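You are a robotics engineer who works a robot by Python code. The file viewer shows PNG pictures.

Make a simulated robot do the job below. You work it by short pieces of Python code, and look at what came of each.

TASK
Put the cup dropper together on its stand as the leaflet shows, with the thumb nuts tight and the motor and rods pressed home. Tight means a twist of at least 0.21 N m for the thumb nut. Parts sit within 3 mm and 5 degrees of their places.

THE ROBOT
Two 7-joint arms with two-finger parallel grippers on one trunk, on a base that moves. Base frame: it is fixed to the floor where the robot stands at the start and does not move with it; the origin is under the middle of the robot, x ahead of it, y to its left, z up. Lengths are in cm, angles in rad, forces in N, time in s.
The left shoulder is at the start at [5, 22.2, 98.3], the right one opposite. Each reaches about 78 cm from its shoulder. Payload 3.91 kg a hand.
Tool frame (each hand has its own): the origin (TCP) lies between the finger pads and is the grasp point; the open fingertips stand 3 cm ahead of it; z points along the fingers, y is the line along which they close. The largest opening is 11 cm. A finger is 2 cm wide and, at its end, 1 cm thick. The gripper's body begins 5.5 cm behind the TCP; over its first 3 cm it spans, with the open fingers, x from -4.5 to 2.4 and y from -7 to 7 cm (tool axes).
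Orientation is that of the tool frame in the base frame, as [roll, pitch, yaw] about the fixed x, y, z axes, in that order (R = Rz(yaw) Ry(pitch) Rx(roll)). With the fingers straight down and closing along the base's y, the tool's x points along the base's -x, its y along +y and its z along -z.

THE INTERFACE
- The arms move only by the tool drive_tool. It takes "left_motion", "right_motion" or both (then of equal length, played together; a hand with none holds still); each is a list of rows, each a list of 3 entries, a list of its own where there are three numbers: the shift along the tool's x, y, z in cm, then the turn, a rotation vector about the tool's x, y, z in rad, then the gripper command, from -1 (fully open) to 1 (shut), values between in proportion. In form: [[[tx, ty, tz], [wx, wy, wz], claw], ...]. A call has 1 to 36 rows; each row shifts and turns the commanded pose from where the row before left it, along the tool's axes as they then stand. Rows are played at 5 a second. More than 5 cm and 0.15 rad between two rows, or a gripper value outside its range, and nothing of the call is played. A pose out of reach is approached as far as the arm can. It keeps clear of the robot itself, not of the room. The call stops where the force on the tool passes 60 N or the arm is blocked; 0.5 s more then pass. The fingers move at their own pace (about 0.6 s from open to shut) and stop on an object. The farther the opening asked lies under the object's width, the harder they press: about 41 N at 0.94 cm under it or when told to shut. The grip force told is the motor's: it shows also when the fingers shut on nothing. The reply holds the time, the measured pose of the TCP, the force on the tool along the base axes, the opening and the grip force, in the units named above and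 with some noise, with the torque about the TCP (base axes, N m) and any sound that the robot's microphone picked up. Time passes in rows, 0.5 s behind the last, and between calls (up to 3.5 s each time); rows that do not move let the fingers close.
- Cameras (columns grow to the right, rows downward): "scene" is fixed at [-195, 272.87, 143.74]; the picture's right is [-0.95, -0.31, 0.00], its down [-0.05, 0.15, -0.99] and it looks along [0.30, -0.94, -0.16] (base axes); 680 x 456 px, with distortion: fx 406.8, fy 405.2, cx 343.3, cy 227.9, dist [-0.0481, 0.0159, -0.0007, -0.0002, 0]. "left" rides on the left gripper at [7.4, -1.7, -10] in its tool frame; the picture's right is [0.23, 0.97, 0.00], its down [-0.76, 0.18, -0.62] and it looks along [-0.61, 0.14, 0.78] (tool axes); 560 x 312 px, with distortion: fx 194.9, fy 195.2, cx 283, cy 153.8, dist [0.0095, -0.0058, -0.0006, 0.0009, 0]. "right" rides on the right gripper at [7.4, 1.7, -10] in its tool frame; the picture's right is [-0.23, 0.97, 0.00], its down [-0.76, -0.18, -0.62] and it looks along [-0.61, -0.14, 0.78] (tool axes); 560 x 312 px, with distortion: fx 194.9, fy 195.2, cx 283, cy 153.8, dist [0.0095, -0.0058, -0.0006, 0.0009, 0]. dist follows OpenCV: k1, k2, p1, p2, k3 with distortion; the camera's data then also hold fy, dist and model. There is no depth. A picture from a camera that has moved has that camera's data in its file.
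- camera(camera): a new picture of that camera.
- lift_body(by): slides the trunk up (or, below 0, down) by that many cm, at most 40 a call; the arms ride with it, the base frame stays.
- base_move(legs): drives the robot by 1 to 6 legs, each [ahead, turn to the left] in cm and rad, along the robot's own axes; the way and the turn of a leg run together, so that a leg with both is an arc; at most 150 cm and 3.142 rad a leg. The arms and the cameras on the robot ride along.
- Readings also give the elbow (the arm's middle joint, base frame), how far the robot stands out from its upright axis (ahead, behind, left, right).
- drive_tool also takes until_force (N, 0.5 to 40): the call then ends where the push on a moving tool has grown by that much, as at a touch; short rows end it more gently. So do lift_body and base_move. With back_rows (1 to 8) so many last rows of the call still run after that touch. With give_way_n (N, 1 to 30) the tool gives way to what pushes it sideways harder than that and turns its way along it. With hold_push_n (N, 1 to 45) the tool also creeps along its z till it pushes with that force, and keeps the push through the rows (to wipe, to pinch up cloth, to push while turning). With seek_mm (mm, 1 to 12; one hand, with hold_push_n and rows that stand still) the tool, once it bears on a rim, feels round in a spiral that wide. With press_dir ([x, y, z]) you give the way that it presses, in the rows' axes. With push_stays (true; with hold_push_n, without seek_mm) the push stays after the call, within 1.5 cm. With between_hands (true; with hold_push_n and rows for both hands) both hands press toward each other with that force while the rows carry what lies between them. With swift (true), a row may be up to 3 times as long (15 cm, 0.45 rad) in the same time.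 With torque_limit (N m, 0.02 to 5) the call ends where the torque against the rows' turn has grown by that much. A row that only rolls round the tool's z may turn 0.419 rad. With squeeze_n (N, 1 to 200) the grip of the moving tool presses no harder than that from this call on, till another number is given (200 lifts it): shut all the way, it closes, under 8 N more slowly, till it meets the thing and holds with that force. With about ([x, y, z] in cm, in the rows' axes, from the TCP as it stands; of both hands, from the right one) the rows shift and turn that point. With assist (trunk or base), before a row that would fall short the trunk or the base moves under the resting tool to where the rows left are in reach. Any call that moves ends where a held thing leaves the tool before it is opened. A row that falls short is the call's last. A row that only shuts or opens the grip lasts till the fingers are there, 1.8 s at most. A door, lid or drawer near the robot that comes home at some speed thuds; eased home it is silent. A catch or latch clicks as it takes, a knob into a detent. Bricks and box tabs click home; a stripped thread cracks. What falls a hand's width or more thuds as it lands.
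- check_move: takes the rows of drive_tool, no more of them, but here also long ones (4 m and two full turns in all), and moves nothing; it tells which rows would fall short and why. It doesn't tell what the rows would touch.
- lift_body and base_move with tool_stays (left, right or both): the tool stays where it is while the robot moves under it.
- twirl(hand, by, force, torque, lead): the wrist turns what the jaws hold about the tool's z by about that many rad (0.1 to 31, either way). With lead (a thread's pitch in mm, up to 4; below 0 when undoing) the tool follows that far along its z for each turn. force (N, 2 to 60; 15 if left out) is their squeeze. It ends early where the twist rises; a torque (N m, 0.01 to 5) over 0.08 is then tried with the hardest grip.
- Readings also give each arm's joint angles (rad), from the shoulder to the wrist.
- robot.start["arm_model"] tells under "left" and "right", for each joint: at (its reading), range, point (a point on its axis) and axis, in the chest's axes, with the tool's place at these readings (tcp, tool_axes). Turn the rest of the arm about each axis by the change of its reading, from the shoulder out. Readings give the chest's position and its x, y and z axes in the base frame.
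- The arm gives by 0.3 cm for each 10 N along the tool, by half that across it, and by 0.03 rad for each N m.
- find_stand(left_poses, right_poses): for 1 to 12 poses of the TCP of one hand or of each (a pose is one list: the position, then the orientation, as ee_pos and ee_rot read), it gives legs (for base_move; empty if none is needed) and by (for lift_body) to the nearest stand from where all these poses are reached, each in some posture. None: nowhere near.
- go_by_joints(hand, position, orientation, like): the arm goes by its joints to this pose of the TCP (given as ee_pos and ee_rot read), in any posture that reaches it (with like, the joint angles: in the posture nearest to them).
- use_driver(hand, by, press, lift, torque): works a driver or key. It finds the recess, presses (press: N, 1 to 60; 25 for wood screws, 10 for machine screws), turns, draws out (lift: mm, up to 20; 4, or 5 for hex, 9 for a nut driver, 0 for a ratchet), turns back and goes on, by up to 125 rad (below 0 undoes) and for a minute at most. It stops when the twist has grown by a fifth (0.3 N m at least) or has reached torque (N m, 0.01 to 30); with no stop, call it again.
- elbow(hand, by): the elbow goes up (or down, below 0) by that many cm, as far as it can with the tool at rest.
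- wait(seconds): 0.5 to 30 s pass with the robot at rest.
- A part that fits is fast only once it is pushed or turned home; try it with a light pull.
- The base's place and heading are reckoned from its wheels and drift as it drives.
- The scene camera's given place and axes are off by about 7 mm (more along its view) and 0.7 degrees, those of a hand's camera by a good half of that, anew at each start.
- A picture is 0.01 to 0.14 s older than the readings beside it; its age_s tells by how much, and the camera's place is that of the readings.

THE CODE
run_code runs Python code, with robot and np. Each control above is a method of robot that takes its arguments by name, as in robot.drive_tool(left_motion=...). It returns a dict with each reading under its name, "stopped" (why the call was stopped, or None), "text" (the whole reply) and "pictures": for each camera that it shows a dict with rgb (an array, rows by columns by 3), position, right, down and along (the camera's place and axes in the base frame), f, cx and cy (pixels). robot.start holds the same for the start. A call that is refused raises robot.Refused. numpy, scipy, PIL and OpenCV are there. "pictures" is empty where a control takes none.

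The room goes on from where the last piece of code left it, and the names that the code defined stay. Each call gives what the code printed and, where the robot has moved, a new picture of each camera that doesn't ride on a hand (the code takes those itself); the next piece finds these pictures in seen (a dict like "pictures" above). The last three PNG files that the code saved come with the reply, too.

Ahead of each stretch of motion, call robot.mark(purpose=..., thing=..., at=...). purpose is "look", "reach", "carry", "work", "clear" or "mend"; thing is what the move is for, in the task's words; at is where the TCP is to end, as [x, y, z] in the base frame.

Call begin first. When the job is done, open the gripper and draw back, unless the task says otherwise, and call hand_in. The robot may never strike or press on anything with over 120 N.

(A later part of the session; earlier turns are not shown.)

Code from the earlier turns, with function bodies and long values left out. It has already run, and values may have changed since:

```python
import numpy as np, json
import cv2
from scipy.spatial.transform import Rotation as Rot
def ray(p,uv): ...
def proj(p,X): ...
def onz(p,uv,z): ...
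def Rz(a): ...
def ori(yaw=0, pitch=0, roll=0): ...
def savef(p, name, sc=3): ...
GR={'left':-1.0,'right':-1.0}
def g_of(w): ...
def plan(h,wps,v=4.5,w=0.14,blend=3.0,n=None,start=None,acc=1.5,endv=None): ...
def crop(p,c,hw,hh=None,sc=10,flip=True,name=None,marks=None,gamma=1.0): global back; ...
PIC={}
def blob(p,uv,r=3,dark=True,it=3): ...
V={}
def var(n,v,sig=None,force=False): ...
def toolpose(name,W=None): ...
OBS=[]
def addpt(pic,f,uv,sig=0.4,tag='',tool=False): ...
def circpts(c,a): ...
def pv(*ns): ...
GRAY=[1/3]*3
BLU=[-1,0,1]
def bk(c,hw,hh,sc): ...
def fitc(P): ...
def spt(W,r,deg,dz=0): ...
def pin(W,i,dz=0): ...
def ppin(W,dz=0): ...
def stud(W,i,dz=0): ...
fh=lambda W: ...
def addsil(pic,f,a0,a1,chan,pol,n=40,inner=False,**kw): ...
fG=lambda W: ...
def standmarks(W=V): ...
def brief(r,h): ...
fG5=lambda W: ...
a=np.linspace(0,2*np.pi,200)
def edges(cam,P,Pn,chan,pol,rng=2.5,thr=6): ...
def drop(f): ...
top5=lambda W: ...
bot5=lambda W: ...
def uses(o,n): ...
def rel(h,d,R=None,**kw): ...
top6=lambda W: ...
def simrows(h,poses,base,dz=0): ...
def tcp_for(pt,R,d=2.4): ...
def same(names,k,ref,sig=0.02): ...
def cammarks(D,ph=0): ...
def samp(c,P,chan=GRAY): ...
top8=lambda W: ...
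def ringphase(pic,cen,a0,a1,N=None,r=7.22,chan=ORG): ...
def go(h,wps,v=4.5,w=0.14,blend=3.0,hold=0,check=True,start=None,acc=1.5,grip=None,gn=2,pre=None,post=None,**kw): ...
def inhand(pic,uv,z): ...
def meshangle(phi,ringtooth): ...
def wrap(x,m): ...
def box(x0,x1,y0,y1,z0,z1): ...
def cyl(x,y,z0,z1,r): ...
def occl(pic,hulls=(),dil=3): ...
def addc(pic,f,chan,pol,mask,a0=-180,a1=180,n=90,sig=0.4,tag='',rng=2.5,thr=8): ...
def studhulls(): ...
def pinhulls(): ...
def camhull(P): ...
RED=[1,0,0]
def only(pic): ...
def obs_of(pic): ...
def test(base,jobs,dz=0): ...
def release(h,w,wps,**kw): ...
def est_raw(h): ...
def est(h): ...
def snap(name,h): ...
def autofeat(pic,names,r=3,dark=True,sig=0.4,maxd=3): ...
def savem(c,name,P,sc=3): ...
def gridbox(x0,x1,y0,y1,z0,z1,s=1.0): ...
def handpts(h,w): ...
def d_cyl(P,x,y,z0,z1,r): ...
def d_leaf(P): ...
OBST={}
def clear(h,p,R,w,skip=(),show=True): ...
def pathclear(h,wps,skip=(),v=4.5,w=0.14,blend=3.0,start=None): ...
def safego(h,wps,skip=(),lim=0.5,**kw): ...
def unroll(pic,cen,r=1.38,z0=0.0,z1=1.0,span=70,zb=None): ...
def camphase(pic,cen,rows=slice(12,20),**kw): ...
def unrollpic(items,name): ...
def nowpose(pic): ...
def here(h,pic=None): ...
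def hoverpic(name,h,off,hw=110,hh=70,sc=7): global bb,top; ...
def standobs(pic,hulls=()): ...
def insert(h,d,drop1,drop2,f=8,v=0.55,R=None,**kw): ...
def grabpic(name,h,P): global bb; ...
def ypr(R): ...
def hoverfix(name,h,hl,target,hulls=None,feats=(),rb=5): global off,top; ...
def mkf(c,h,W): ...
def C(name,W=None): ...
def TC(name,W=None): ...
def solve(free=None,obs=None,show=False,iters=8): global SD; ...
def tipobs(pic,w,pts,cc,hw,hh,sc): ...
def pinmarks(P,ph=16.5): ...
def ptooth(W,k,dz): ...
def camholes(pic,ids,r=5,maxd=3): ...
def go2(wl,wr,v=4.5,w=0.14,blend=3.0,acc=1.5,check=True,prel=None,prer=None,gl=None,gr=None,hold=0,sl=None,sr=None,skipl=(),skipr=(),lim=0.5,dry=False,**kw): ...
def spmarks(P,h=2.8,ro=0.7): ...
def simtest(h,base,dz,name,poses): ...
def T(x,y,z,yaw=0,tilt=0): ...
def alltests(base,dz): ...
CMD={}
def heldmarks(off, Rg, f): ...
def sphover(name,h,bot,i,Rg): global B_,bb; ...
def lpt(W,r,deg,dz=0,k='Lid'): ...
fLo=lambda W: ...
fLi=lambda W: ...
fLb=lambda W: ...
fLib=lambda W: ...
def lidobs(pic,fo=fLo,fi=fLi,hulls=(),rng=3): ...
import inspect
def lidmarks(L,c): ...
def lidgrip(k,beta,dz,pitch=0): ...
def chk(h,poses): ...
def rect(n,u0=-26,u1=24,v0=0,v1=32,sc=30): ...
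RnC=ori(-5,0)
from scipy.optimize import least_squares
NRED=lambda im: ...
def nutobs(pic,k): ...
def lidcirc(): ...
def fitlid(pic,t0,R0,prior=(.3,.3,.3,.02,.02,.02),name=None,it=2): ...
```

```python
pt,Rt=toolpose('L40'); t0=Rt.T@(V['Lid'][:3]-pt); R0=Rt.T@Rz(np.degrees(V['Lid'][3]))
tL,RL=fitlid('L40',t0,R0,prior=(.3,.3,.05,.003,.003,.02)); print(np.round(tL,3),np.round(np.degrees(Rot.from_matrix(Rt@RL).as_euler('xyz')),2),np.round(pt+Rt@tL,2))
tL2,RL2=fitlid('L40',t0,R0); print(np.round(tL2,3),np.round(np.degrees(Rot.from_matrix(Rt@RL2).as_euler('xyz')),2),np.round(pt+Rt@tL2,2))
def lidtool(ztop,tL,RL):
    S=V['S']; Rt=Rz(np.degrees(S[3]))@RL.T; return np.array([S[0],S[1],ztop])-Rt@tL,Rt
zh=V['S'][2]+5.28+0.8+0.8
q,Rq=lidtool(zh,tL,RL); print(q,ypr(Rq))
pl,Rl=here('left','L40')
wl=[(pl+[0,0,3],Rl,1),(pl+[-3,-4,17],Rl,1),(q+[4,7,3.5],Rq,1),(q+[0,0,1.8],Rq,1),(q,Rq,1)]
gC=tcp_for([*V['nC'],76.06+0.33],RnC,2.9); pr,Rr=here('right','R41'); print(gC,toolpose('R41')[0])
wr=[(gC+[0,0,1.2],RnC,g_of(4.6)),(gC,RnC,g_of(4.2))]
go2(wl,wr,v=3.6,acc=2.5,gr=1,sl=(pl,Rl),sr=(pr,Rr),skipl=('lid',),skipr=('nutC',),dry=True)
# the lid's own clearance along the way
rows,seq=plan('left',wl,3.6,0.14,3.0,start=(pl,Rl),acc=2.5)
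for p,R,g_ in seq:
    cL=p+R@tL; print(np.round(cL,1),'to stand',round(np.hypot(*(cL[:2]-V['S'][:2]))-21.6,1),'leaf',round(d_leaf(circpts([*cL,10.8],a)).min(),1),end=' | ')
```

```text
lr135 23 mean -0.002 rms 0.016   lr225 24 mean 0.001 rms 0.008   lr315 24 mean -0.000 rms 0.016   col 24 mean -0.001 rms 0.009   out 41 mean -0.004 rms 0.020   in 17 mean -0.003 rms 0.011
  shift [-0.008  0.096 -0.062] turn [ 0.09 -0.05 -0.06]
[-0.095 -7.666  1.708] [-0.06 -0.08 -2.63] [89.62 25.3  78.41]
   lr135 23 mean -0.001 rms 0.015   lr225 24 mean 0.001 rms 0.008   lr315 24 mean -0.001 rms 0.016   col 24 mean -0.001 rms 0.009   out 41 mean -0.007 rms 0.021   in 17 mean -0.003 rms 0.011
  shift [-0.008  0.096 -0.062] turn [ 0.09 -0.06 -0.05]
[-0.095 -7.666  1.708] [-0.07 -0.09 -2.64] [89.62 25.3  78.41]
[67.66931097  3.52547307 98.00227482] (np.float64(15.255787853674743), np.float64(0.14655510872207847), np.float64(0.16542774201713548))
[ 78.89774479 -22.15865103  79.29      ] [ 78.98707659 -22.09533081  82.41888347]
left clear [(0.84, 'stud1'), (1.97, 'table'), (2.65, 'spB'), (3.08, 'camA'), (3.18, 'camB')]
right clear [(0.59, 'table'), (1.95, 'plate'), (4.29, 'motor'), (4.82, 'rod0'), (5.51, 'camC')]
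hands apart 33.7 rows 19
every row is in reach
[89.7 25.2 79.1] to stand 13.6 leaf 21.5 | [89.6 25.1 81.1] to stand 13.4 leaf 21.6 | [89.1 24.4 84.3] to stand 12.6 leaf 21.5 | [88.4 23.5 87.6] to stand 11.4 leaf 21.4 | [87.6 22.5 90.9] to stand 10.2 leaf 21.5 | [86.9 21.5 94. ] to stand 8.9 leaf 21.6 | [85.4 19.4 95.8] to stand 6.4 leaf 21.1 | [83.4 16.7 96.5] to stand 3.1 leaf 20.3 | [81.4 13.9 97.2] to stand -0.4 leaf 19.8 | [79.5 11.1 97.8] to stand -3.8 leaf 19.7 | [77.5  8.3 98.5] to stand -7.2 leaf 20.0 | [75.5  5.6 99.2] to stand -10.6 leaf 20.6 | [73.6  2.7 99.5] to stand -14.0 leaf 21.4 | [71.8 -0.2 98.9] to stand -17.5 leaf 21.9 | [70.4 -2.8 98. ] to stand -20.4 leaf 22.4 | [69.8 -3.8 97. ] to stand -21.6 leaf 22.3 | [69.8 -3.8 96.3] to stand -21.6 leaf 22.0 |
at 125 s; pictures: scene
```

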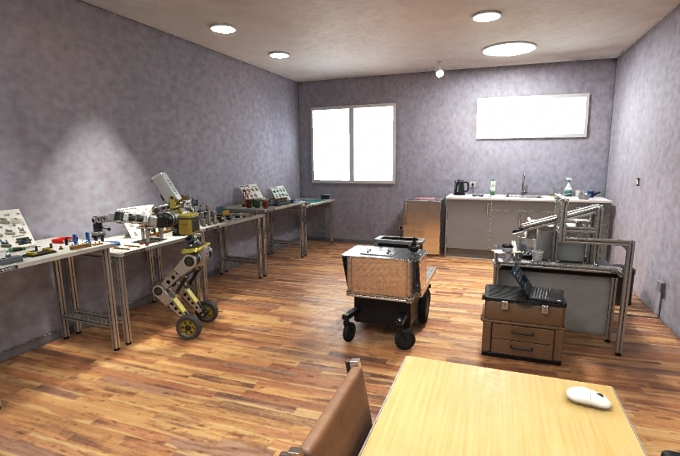

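```python
p1=pl+[-3.5,-4.5,19]
robot.mark(purpose='carry',thing='lid up from its rest (right hand reaches down to a thumb nut)',at=[float(x) for x in p1])
wl=[(pl+[0,0,4],Rl,1),(p1,Rl,1)]
r=go2(wl,wr,v=3.6,acc=2.5,hold=1,sl=(pl,Rl),sr=(pr,Rr),skipl=('lid',),skipr=('nutC',))
snap('L41','left'); snap('R42','right')
tL1,RL1=fitlid('L41',tL,RL); pt,Rt=toolpose('L41'); print(np.round(tL1,3),np.round(np.degrees(Rot.from_matrix(Rt@RL1).as_euler('xyz')),2),np.round(pt+Rt@tL1,2))
savef(C('L41'),'a.png')
def nutin(pic,ztop,name='b.png',uv0=None):
    c=C(pic); pt,Rt=toolpose(pic); uv=proj(c,[pt[0],pt[1],ztop]) if uv0 is None else uv0; q=blob(c,uv,8,True,it=6); P=onz(c,q,ztop); o=Rt.T@(P-pt)
    crop(c,uv,45,35,sc=12,name=name,marks=[proj(c,circpts([*P,1.45],a[::2])),proj(c,circpts([*P,.43],a[::4])),(proj(c,circpts([P[0],P[1],ztop-1,1.45],a[::2])),(0,255,255))],gamma=0.7); return P,o
print(nutin('R42',77.48))
```

```text
left clear [(1.61, 'table'), (20.04, 'plate'), (21.45, 'nutB'), (22.13, 'camB'), (22.28, 'stud1')]
right clear [(0.59, 'table'), (1.95, 'plate'), (4.29, 'motor'), (4.82, 'rod0'), (5.51, 'camC')]
hands apart 54.0 rows 10
left t 127.8 pos [84.18 28.24 99.13] ypr [15.4  0.1  0.2] F [-0.2, 0.6, -3.2] T [0.18, 0.08, -0.02] w 6.17 gf 40.7 stopped: None
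   q [2.047, 0.274, -1.862, 0.831, -1.136, 1.77, -2.576] elbow [56.83, 34.84, 111.74] chest [33.13, -0.37, 98.74]
   >> stops so far: 1
   est-aim [0.1  0.12 0.06] [ 0.24  0.1  -0.  ]
right t 127.8 pos [ 78.88 -22.16  79.1 ] ypr [-5.1  0.1 -0.1] F [0.6, -0.8, -0.4] T [-0.03, 0.0, 0.01] w 4.22 gf 0.0 stopped: None
   q [2.058, 1.178, -2.173, 1.967, -1.461, 1.365, -2.094] elbow [61.01, -43.9, 103.67] chest [33.13, -0.37, 98.74]
   >> stops so far: 1
   est-aim [ 0.01 -0.01 -0.15] [ 0.   -0.15 -0.06]
   lh120 17 mean -0.001 rms 0.021   lr135 23 mean -0.002 rms 0.014   lr225 24 mean -0.001 rms 0.013   lr315 24 mean -0.001 rms 0.014   col 24 mean 0.003 rms 0.016   out 41 mean 0.001 rms 0.019   in 17 mean -0.005 rms 0.011
  shift [-0.001 -0.009  0.017] turn [ 0.05 -0.23  0.02]
[-0.096 -7.675  1.726] [ 0.14 -0.14 -2.73] [86.29 20.85 97.39]
(array([ 78.77982408, -22.16815572,  77.48      ]), array([ 0.13418114, -0.01385911,  1.66377966]))
at 128 s; pictures: scene, a.png, b.png
```

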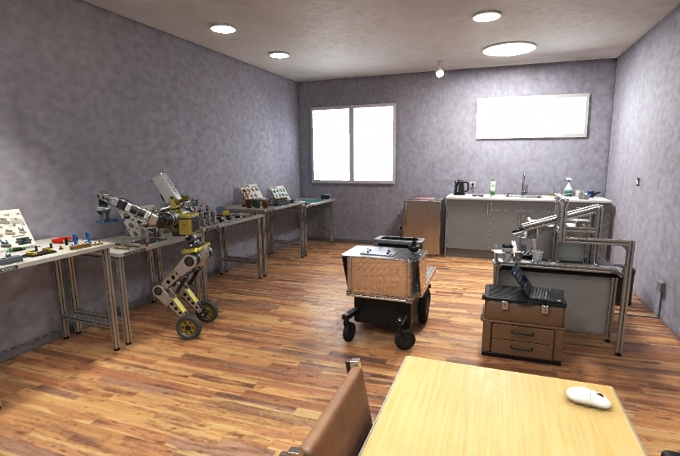

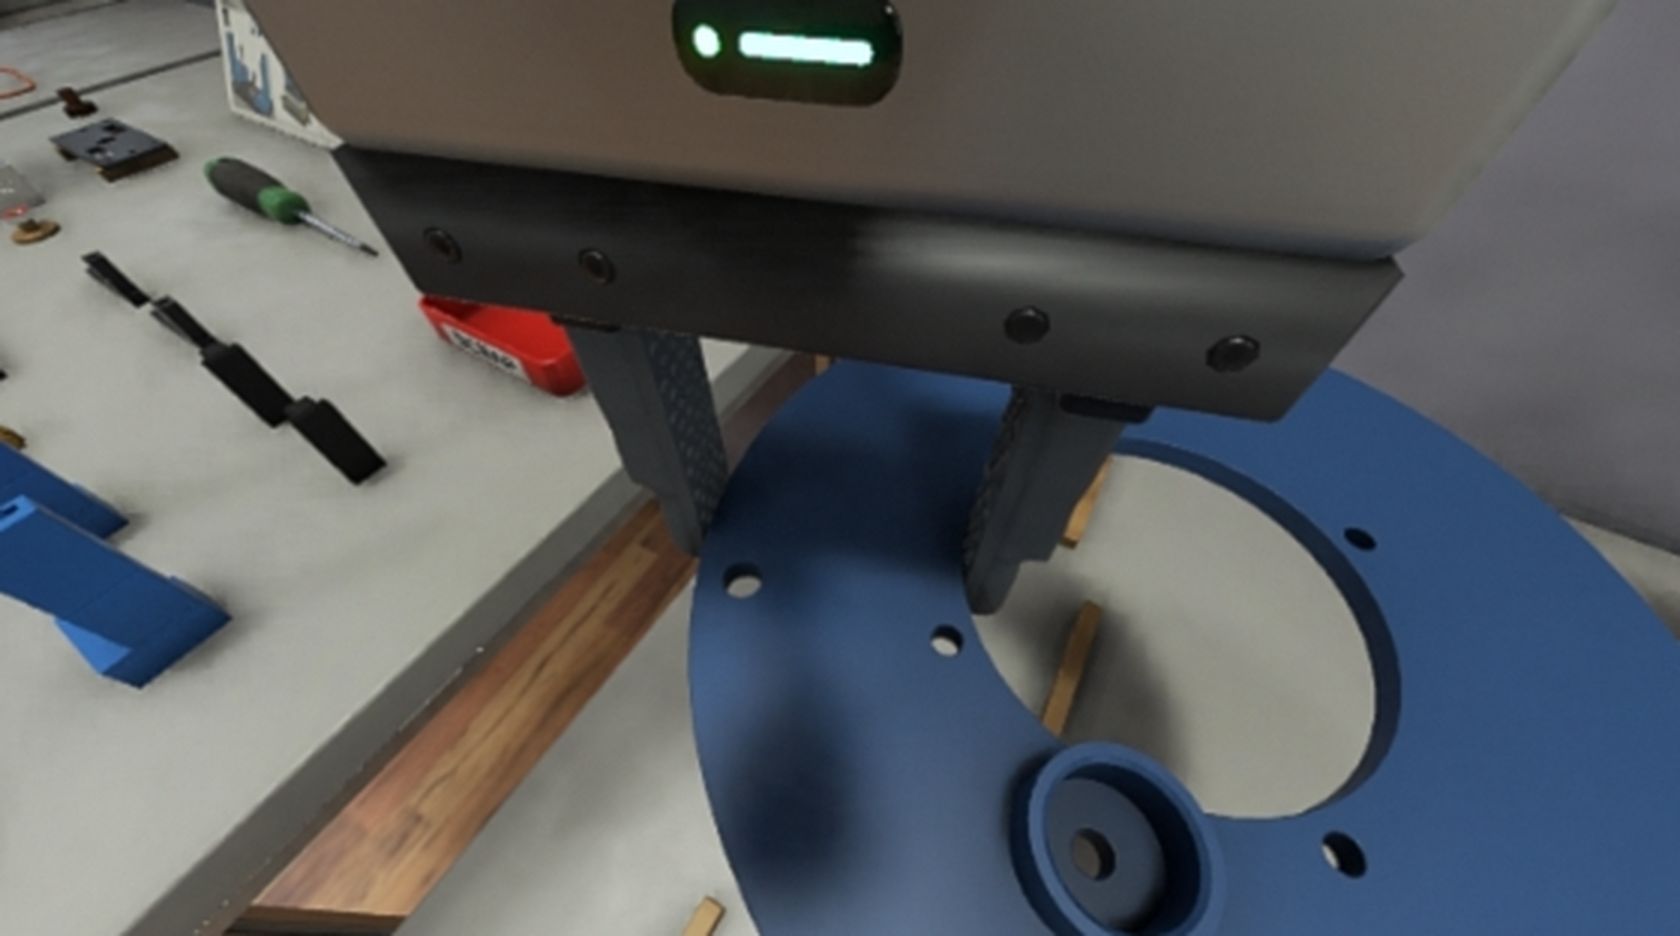

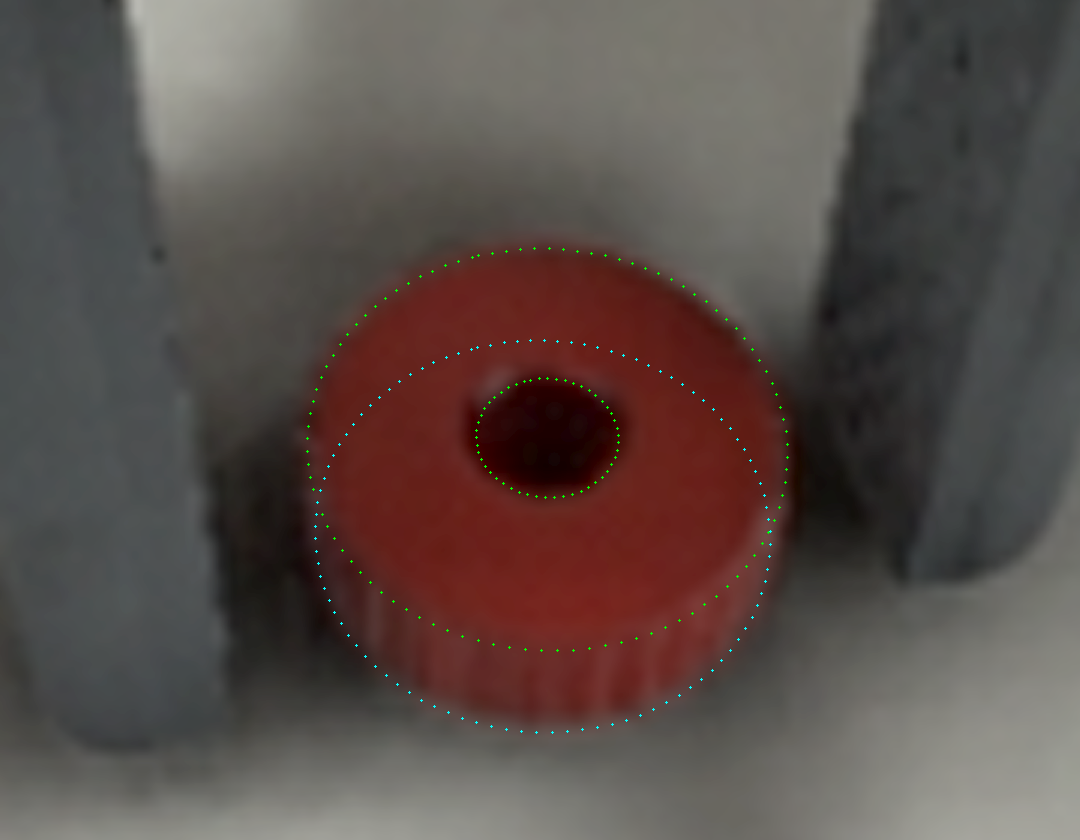

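```python
tL,RL=tL1,RL1
q,Rq=lidtool(zh-0.15,tL,RL); pl,Rl=here('left','L41'); pr,Rr=est('right')
robot.mark(purpose='carry',thing='lid over the studs',at=[float(x) for x in q])
wl=[(q+[3,5,3],Rq,1),(q+[0,0,1.8],Rq,1),(q,Rq,1)]
wr=[(pr+[-0.07,0,0.05],RnC,g_of(3.6))]
r=go2(wl,wr,v=3.6,acc=3,gr=1,sl=(pl,Rl),sr=(pr,Rr),skipl=('lid',),skipr=('nutC','table'),lim=0.3)
snap('L42','left'); snap('R43','right')
tL1,RL1=fitlid('L42',tL,RL); pt,Rt=toolpose('L42'); print(np.round(tL1,3),np.round(np.degrees(Rot.from_matrix(Rt@RL1).as_euler('xyz')),2),np.round(pt+Rt@tL1,2),np.round(V['S'],3),np.degrees(V['S'][3]))
c=C('L42'); M=[(proj(c,np.vstack([circpts([*stud(V,i,dz),.4],a[::6]) for i in range(3) for dz in(2.9,5.28)])),(255,0,0)),(proj(c,np.vstack([circpts([*pin(V,i,2.8),r_],a[::3]) for i in range(5) for r_ in(.35,1.72)])),(255,255,0)),proj(c,circpts([*V['S'][:3],V['rhole'][0]],a)),proj(c,circpts([*V['S'][:3],V['rout'][0]],a))]
crop(c,(200,110),200,110,sc=4,name='a.png',marks=M,gamma=0.7)
print(nutin('R43',77.48))
```

```text
left clear [(0.8, 'stud1'), (2.53, 'spB'), (2.97, 'camA'), (3.07, 'camB'), (8.2, 'plate')]
right clear [(1.93, 'plate'), (4.27, 'motor'), (4.89, 'rod0'), (5.5, 'camC')]
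hands apart 33.7 rows 14
left t 131.5 pos [67.51  3.65 97.91] ypr [15.  -0.2  0.1] F [0.8, -0.2, -3.1] T [0.23, 0.06, 0.0] w 6.17 gf 41.6 stopped: None
   q [2.267, 0.122, -1.731, 1.6, -0.878, 1.51, -1.717] elbow [54.77, 29.58, 117.21] chest [33.12, -0.19, 98.7]
   >> stops so far: 1
   est-aim [-0.11  0.11  0.01] [-0.06  0.09 -0.23]
right t 131.5 pos [ 78.9  -22.06  79.21] ypr [-5.1 -0.  -0.1] F [-0.4, -0.2, 0.4] T [-0.01, 0.03, 0.0] w 2.69 gf 41.4 stopped: None
   q [2.059, 1.176, -2.169, 1.967, -1.456, 1.37, -2.094] elbow [60.9, -44.04, 103.75] chest [33.12, -0.19, 98.7]
   >> stops so far: 1
   est-aim [0.09 0.05 0.13] [ 0.   -0.01  0.01]
   lh120 17 mean -0.014 rms 0.052   lr135 23 mean -0.001 rms 0.010   lr225 24 mean 0.001 rms 0.010   lr315 24 mean 0.003 rms 0.016   col 21 mean 0.003 rms 0.033   out 41 mean 0.018 rms 0.065   in 17 mean -0.010 rms 0.012
  shift [-0.009 -0.001 -0.012] turn [-0.2  -0.04 -0.09]
[-0.105 -7.676  1.714] [ 0.14  0.12 -2.99] [69.64 -3.74 96.15] [ 6.9781e+01 -3.8390e+00  8.9392e+01 -5.0000e-02] -2.856716182081385
(array([ 78.90071565, -22.17919317,  77.48      ]), array([ 0.02795367, -0.06560576,  1.83979985]))
at 132 s; pictures: scene, a.png, b.png
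```

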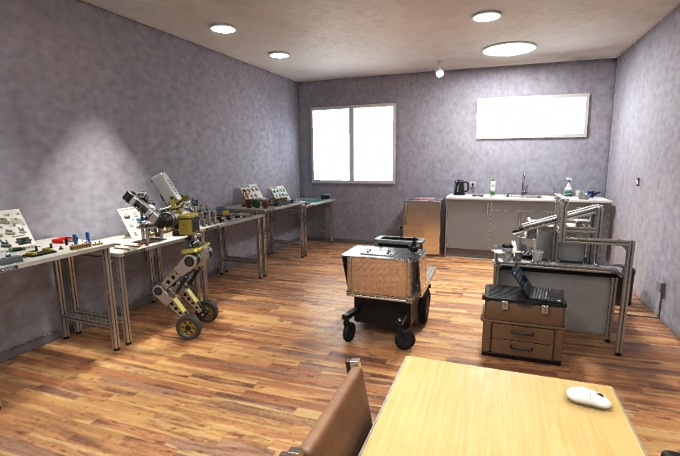

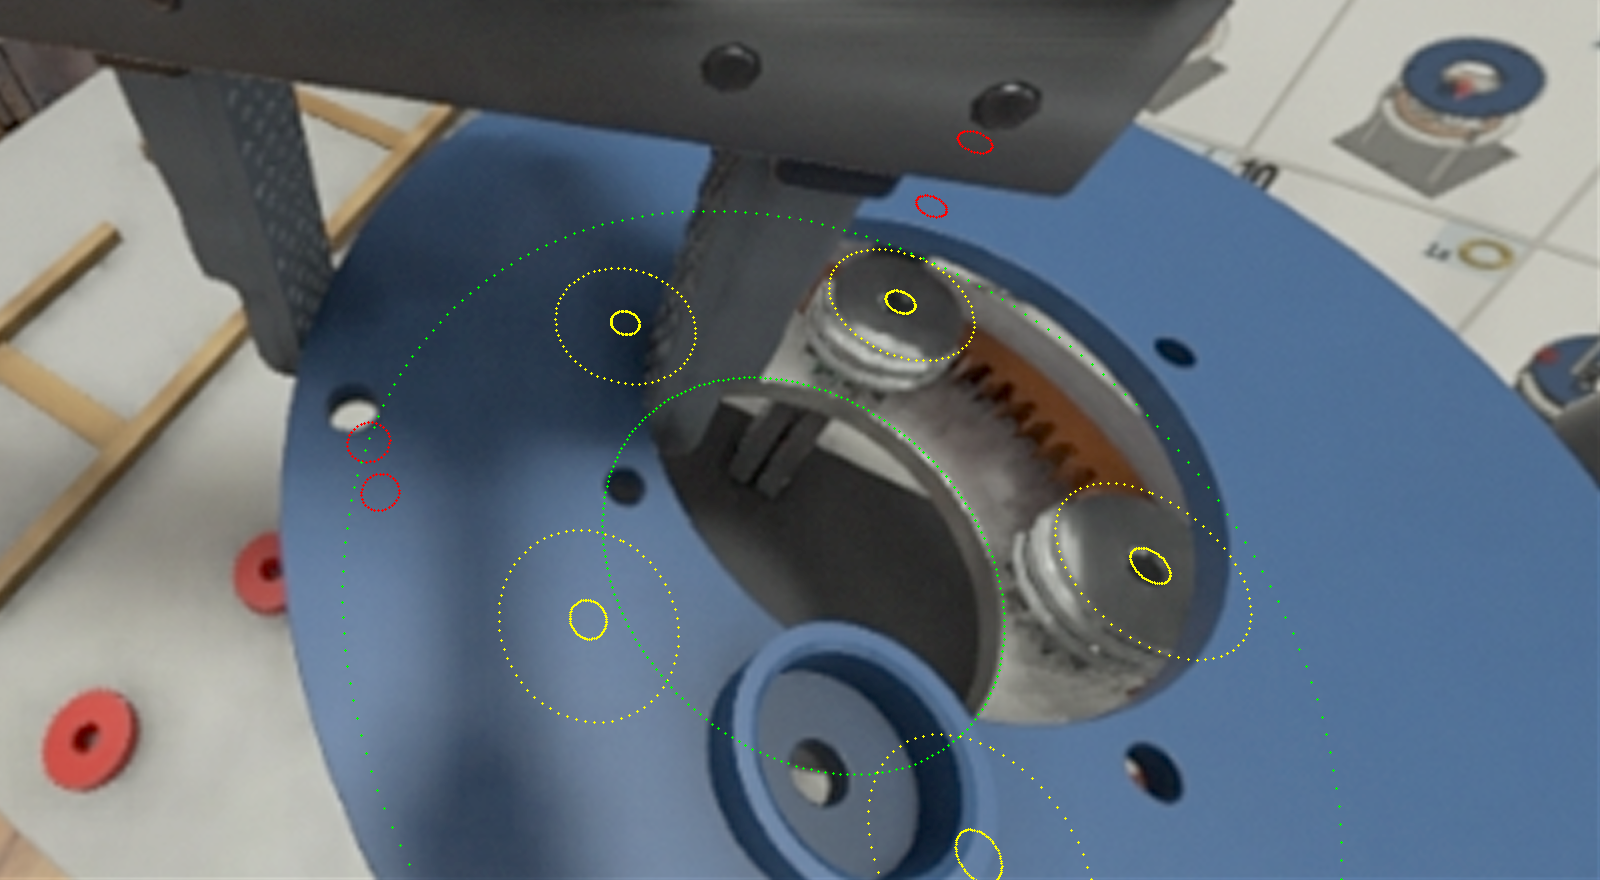

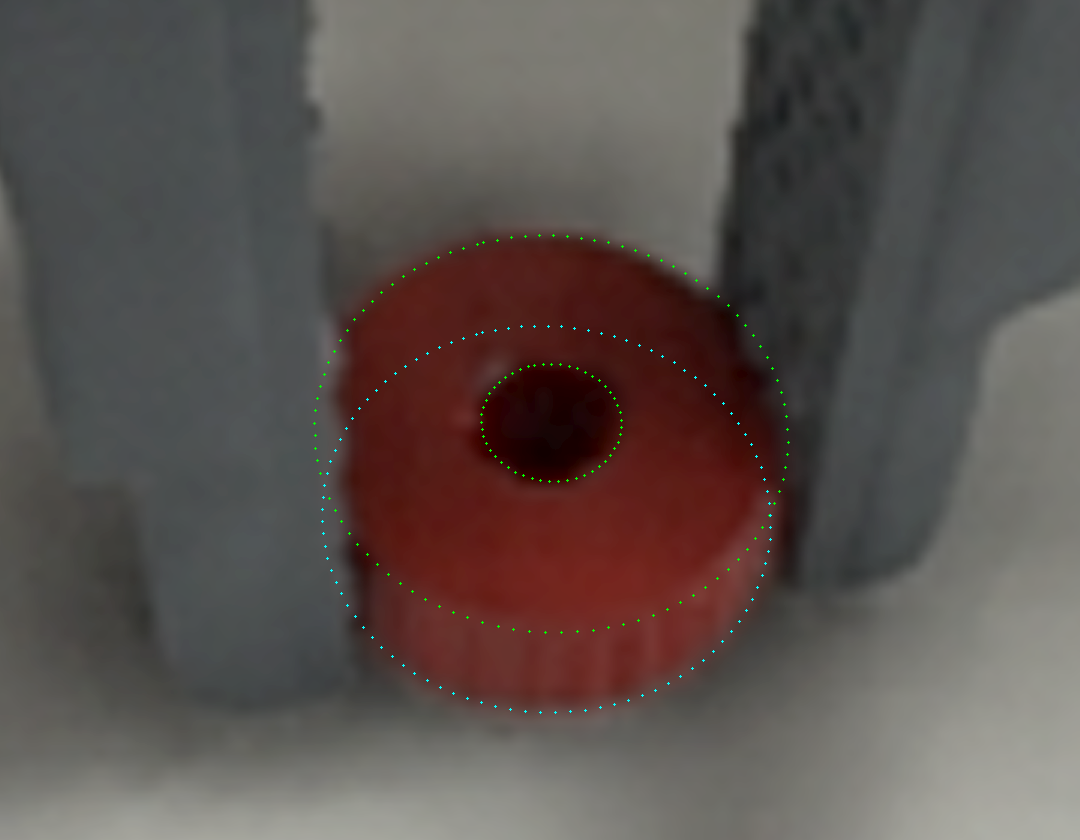

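```python
def bluemask(pic,dil=2):
    im=C(pic)['rgb'].astype(float); m=((im[...,2]-im[...,0])>18).astype(np.uint8); return cv2.dilate(m,np.ones((2*dil+1,2*dil+1),np.uint8))>0
c=C('L42'); m=occl('L42')|bluemask('L42')
print(len(addc('L42',fh,GRAY,1,m,tag='hole',rng=1.6,thr=8)))
for i in range(5):
    uv=proj(c,pin(V,i,V['hcam'][0]))
    if 8<uv[0]<551 and 8<uv[1]<303 and not m[int(uv[1]),int(uv[0])]:
        qq=blob(c,uv,6,True,it=5); print(i,np.round(qq-uv,1)); addpt('L42',lambda W,i=i:pin(W,i,W['hcam'][0]),qq,0.5,'camhole%d'%i)
autofeat('L42',['nutA'],r=5); nutobs('L42','A')
solve(); pt,Rt=toolpose('L42'); print(); print(np.round(V['pic_L42'],3))
cL=pt+Rt@tL; RLw=Rt@RL; print(np.round(cL,2),np.round(np.degrees(Rot.from_matrix(RLw).as_euler('xyz')),2),np.round(V['S'],3),np.degrees(V['S'][3]))
for i in range(3):
    hp=cL+RLw@np.array([V['rstud'][0]*np.cos(i*2*np.pi/3),V['rstud'][0]*np.sin(i*2*np.pi/3),-0.8]); print(i,np.round(stud(V,i,5.28)-hp,2))
c=C('L42'); M=[(proj(c,np.vstack([circpts([*pin(V,i,2.8),r_],a[::3]) for i in range(5) for r_ in(.35,1.72)])),(255,255,0)),proj(c,circpts([*V['S'][:3],V['rhole'][0]],a))]
crop(c,(160,105),75,65,sc=9,name='a.png',marks=M,gamma=0.7); print(pt-CMD['left'][0])
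```

```text
30
0 [ 0.6 -0.5]
1 [-4.5 -6.2]
4 [ 1.  -1.3]
   nutA [ 0.9 -0.5]
L42 A 16 14 34 66 | 
[ 0.056 -0.031  0.038 -0.001 -0.001  0.001]
[69.71 -3.78 96.18] [-0.11  0.06 -3.04] [ 6.9777e+01 -3.8440e+00  8.9398e+01 -5.0000e-02] -2.87297017381954
0 [ 0.07 -0.04 -0.7 ]
1 [ 0.05 -0.08 -0.69]
2 [ 0.1  -0.08 -0.73]
[-0.05000363  0.07177213  0.04984656]
at 132 s; pictures: a.png
```

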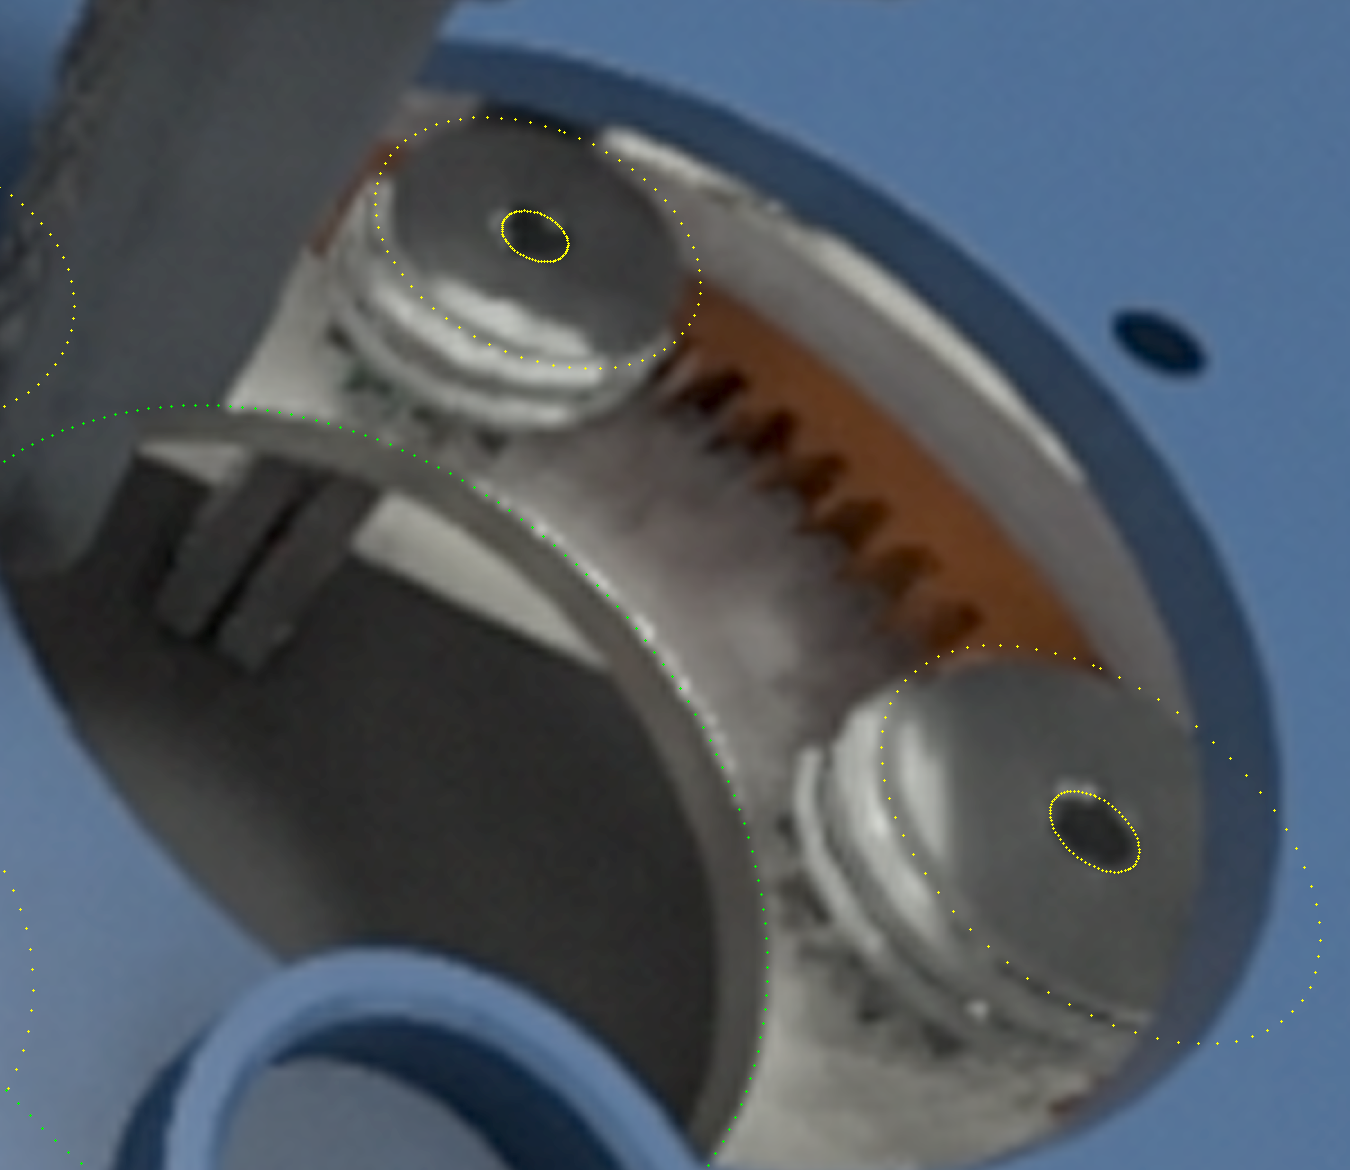

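```python
OBS[:]=[o for o in OBS if not(o['pic']=='L42' and o['tag']=='camhole1')]
robot.mark(purpose='carry',thing='lid down onto the spacers',at=[float(x) for x in est('left')[0]+[0.06,-0.05,-3.1]])
r=insert('left',(0.06,-0.05),0.45,3.1+0.35,v=0.45,R=Rz(0.1)@est('left')[1])
snap('L43','left'); pt,Rt=toolpose('L43'); tL1,RL1=fitlid('L43',tL,RL); print(np.round(pt+Rt@tL1,2),np.round(np.degrees(Rot.from_matrix(Rt@RL1).as_euler('xyz')),2),'top over plate',round((pt+Rt@tL1)[2]-V['S'][2],2)); savef(C('L43'),'a.png')
```

```text
left t 134.1 pos [67.59  3.65 94.87] ypr [15.1 -0.1 -0. ] F [0.4, -0.6, -2.6] T [0.15, 0.02, -0.02] w 6.17 gf 41.0 stopped: stopped in row 9 (left hand): the force on the tool changed by as much as was asked; the commanded pose now lies on the row's line, as far along as the tool got
   q [2.239, 0.119, -1.778, 1.656, -0.911, 1.428, -1.696] elbow [55.46, 29.25, 116.48] chest [33.06, -0.28, 98.63]
   >> stops so far: 1
   >> stopped in row 9 (left hand): the force on the tool changed by as much as was asked; the commanded pose now lies on the row's line, as far along as the tool got
   est-aim [0.09 0.02 0.45] [-0.1  -0.18  0.01]
   lr135 23 mean -0.000 rms 0.010   lr225 24 mean 0.000 rms 0.010   lr315 24 mean -0.000 rms 0.011   col 24 mean 0.002 rms 0.014   out 42 mean -0.003 rms 0.017   in 17 mean -0.012 rms 0.015
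  shift [-0.008 -0.002 -0.022] turn [-0.05 -0.   -0.04]
[69.82 -3.78 93.18] [-0.11 -0.09 -2.94] top over plate 3.78
at 134 s; pictures: scene, a.png
```

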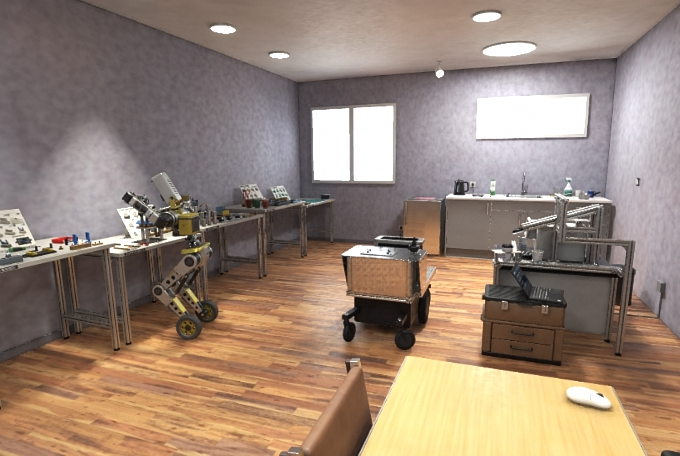

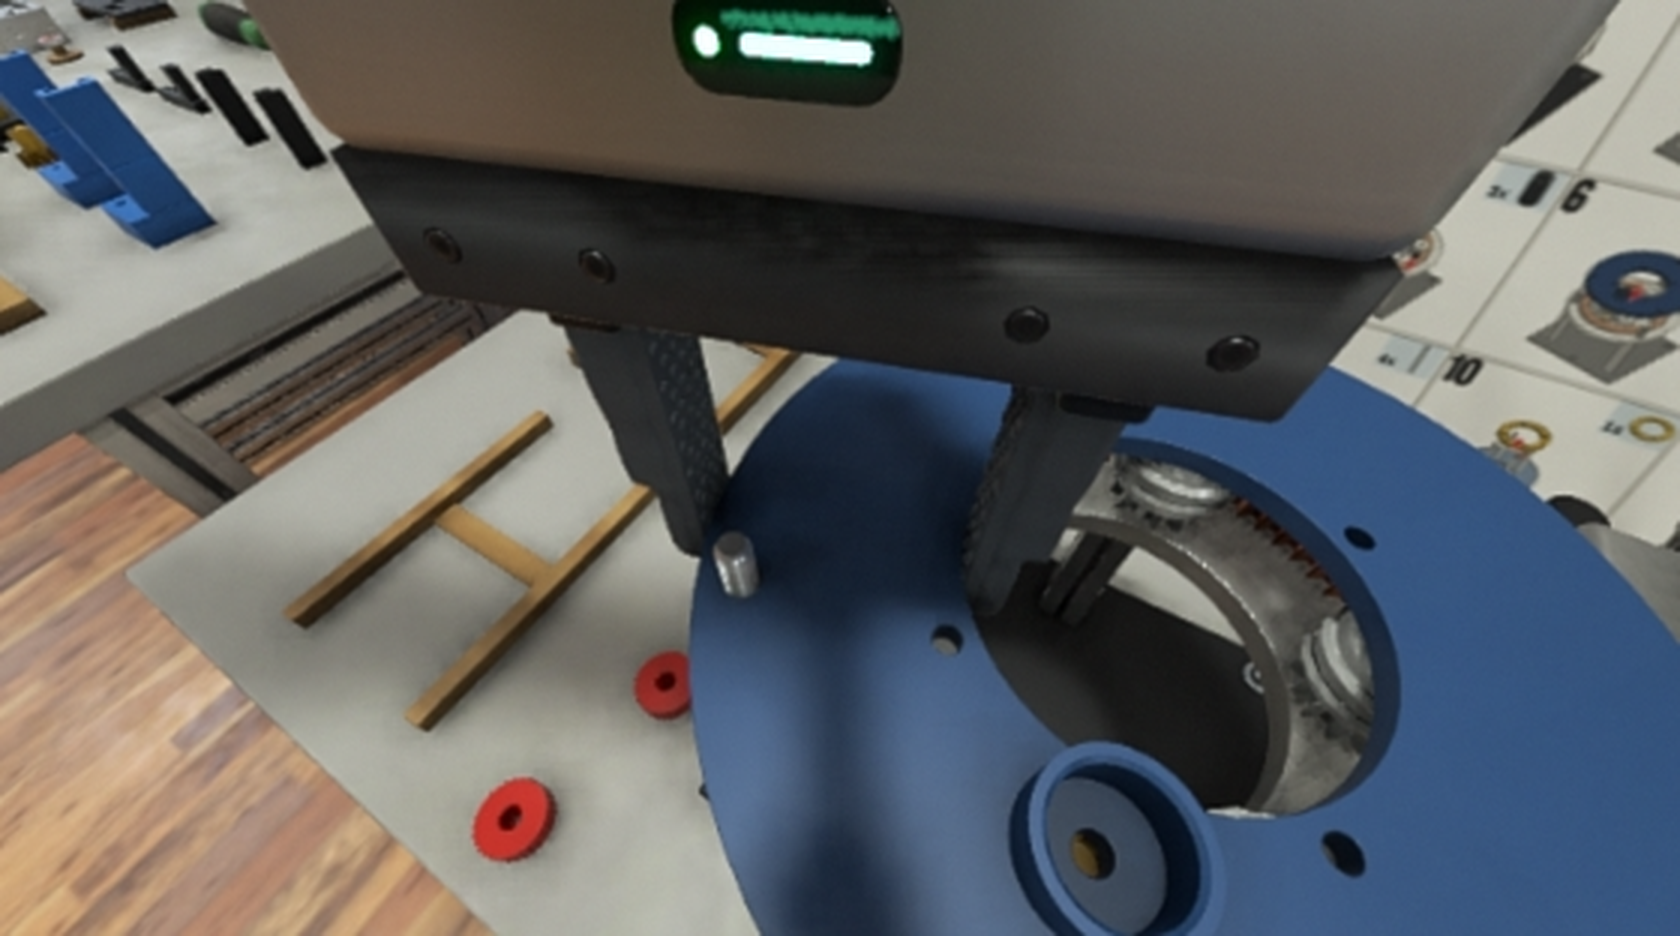

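```python
S=V['S']; OBST.pop('lid'); OBST.pop('nutC'); OBST['lidS']=(S[0],S[1],89.4,93.15,10.75); pp=ppin(V,0); OBST['collar']=(pp[0],pp[1],93,94.35,1.55)
for k in ('camA','camB','camC','camD','camE','pinion','spA','spB','spC'): OBST.pop(k)
_,nR=nutin('R43',77.48); nbR=nR+[0,0,1.42]
pl,Rl=est('left'); pr,Rr=est('right')
Rn2=ori(30,0); tgt=stud(V,2,5.28+0.6)-Rn2@nbR
o=g_of(7.0); o5=g_of(5.0)
RnA=ori(0,0); gA=tcp_for([*V['nA'],76.06+0.35],RnA,2.9)
wl=[(pl+[0,0,4],Rl,o),(pl+[-7,9,4.5],None,o),(gA+[0,1,14],RnA,o5),(gA+[0,0,8],RnA,o5),(gA+[0,0,3.2],RnA,o5)]
wr=[(pr+[0,0,5],Rr,1),(pr+[-2,-2,19],Rr,1),(tgt+[3,-4,2.5],Rn2,1),(tgt+[0,0,1.5],Rn2,1),(tgt,Rn2,1)]
GRold=dict(GR); GR['left']=o
go2(wl,wr,v=3.8,prel=[[[0,0,0],[0,0,0],o]]*2,acc=2.5,hold=1,skipl=('nutA',),skipr=('table',),dry=True)
rows,seq=plan('left',wl,3.8,0.14,3.0,start=(pl,Rl),acc=2.5)
for p,R,g_ in seq: print(np.round(p,1),clear('left',p,R,(1-g_)*5.5)[:2])
GR.update(GRold)
```

```text
left clear [(-0.89, 'lidS'), (1.39, 'stud1'), (1.71, 'plate'), (2.92, 'collar'), (3.81, 'table')]
right clear [(0.79, 'stud2'), (1.94, 'plate'), (2.08, 'lidS'), (4.39, 'motor'), (4.87, 'rod0')]
hands apart 29.8 rows 15
every row is in reach
[67.7  3.6 95.6] [(-0.51, 'lidS'), (1.49, 'stud1')]
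[67.6  3.8 97.5] [(1.35, 'lidS'), (1.75, 'stud1')]
[66.3  5.4 98.9] [(2.78, 'lidS'), (3.01, 'stud1')]
[64.2  8.1 99.1] [(1.39, 'stud1'), (2.99, 'lidS')]
[62.  10.9 99.2] [(2.44, 'stud1'), (3.35, 'lidS')]
[60.2 12.8 98. ] [(4.43, 'stud1'), (4.47, 'lidS')]
[58.8 13.8 95.2] [(5.46, 'lidS'), (6.29, 'stud1')]
[58.  14.1 92. ] [(4.24, 'stud1'), (4.97, 'lidS')]
[57.9 13.6 88.6] [(2.25, 'lidS'), (3.05, 'stud1')]
[57.9 13.4 85.3] [(1.81, 'lidS'), (2.2, 'plate')]
[57.9 13.4 83.2] [(1.68, 'lidS'), (1.71, 'plate')]
[57.9 13.4 82.5] [(1.68, 'lidS'), (1.71, 'plate')]
at 134 s; pictures: scene, b.png
```

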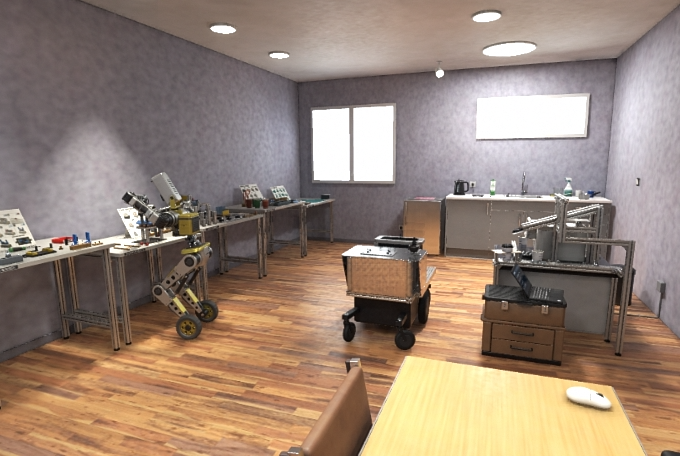

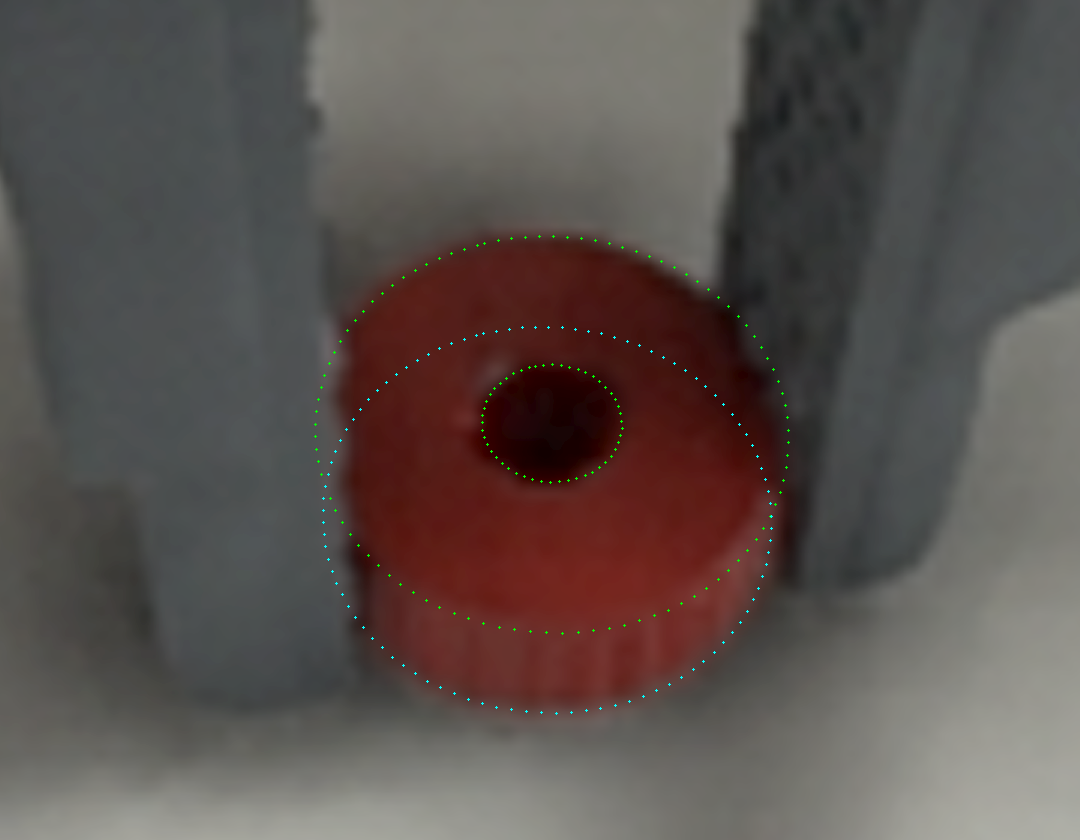

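```python
RnA=ori(35,0); gA=tcp_for([*V['nA'],76.06+0.35],RnA,2.9)
wl=[(pl+[0,0,4.6],Rl,o),(pl+[-7,9,4.8],None,o),(gA+[0,1,14],RnA,o5),(gA+[0,0,8],RnA,o5),(gA+[0,0,3.2],RnA,o5)]
print(pathclear('left',wl[1:],('nutA',),start=(wl[0][0],Rl)))
robot.mark(purpose='carry',thing='first thumb nut over its stud (left hand lets go of the lid and reaches for the next nut)',at=[float(x) for x in tgt])
GR['left']=o
r=go2(wl,wr,v=3.8,prel=[[[0,0,0],[0,0,0],o]]*2,acc=2.5,hold=1,skipl=('nutA','lidS'),skipr=('table',))
snap('L44','left'); snap('R44','right')
var('Lid2',[S[0],S[1],S[2]+3.72,S[3]],[.1,.1,.2,.01]); 
def lidmarks2(c):
    return lidmarks(V['Lid2'],c)+[(proj(c,np.vstack([circpts([*stud(V,i,dz),.4],a[::6]) for i in range(3) for dz in(3.7,5.28)])),(255,0,255))]
c=C('R44'); crop(c,(280,156),280,156,sc=3,name='a.png',marks=lidmarks2(c),gamma=0.8)
print(nutin('L44',77.48,uv0=proj(C('L44'),V['nutA'])))
```

```text
[(1.77, 'stud1'), (3.02, 'plate'), (3.17, 'lidS'), (3.6, 'nutB'), (3.81, 'table')]
left clear [(1.49, 'stud1'), (2.92, 'collar'), (2.94, 'plate'), (3.6, 'nutB'), (3.81, 'table')]
right clear [(0.79, 'stud2'), (1.94, 'plate'), (2.08, 'lidS'), (4.39, 'motor'), (4.87, 'rod0')]
hands apart 29.9 rows 16
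left t 137.7 pos [57.87 13.13 82.4 ] ypr [35.2 -0.  -0. ] F [0.0, -0.8, 0.3] T [-0.01, 0.02, 0.02] w 5.05 gf 0.1 stopped: None
   q [2.22, 0.426, -2.049, 2.328, -1.222, 1.065, -1.094] elbow [52.5, 37.89, 114.61] chest [33.04, -0.28, 98.68]
   >> stops so far: 1
   est-aim [-0.1  -0.31 -0.12] [-0.   -0.02  0.29]
right t 137.7 pos [ 64.47 -11.75  98.65] ypr [30.   0.1 -0.1] F [-0.1, -0.7, 0.1] T [0.03, 0.0, -0.01] w 2.69 gf 41.4 stopped: None
   q [2.456, 0.935, -1.784, 2.208, -0.859, 1.681, -2.175] elbow [60.61, -39.78, 113.5] chest [33.04, -0.28, 98.68]
   >> stops so far: 1
   est-aim [-0.05  0.04  0.16] [-0.1  -0.14  0.06]
(array([57.88104256, 13.41082265, 77.48      ]), array([-0.23602195,  0.23860285,  4.91036126]))
at 138 s; pictures: scene, a.png, b.png
```

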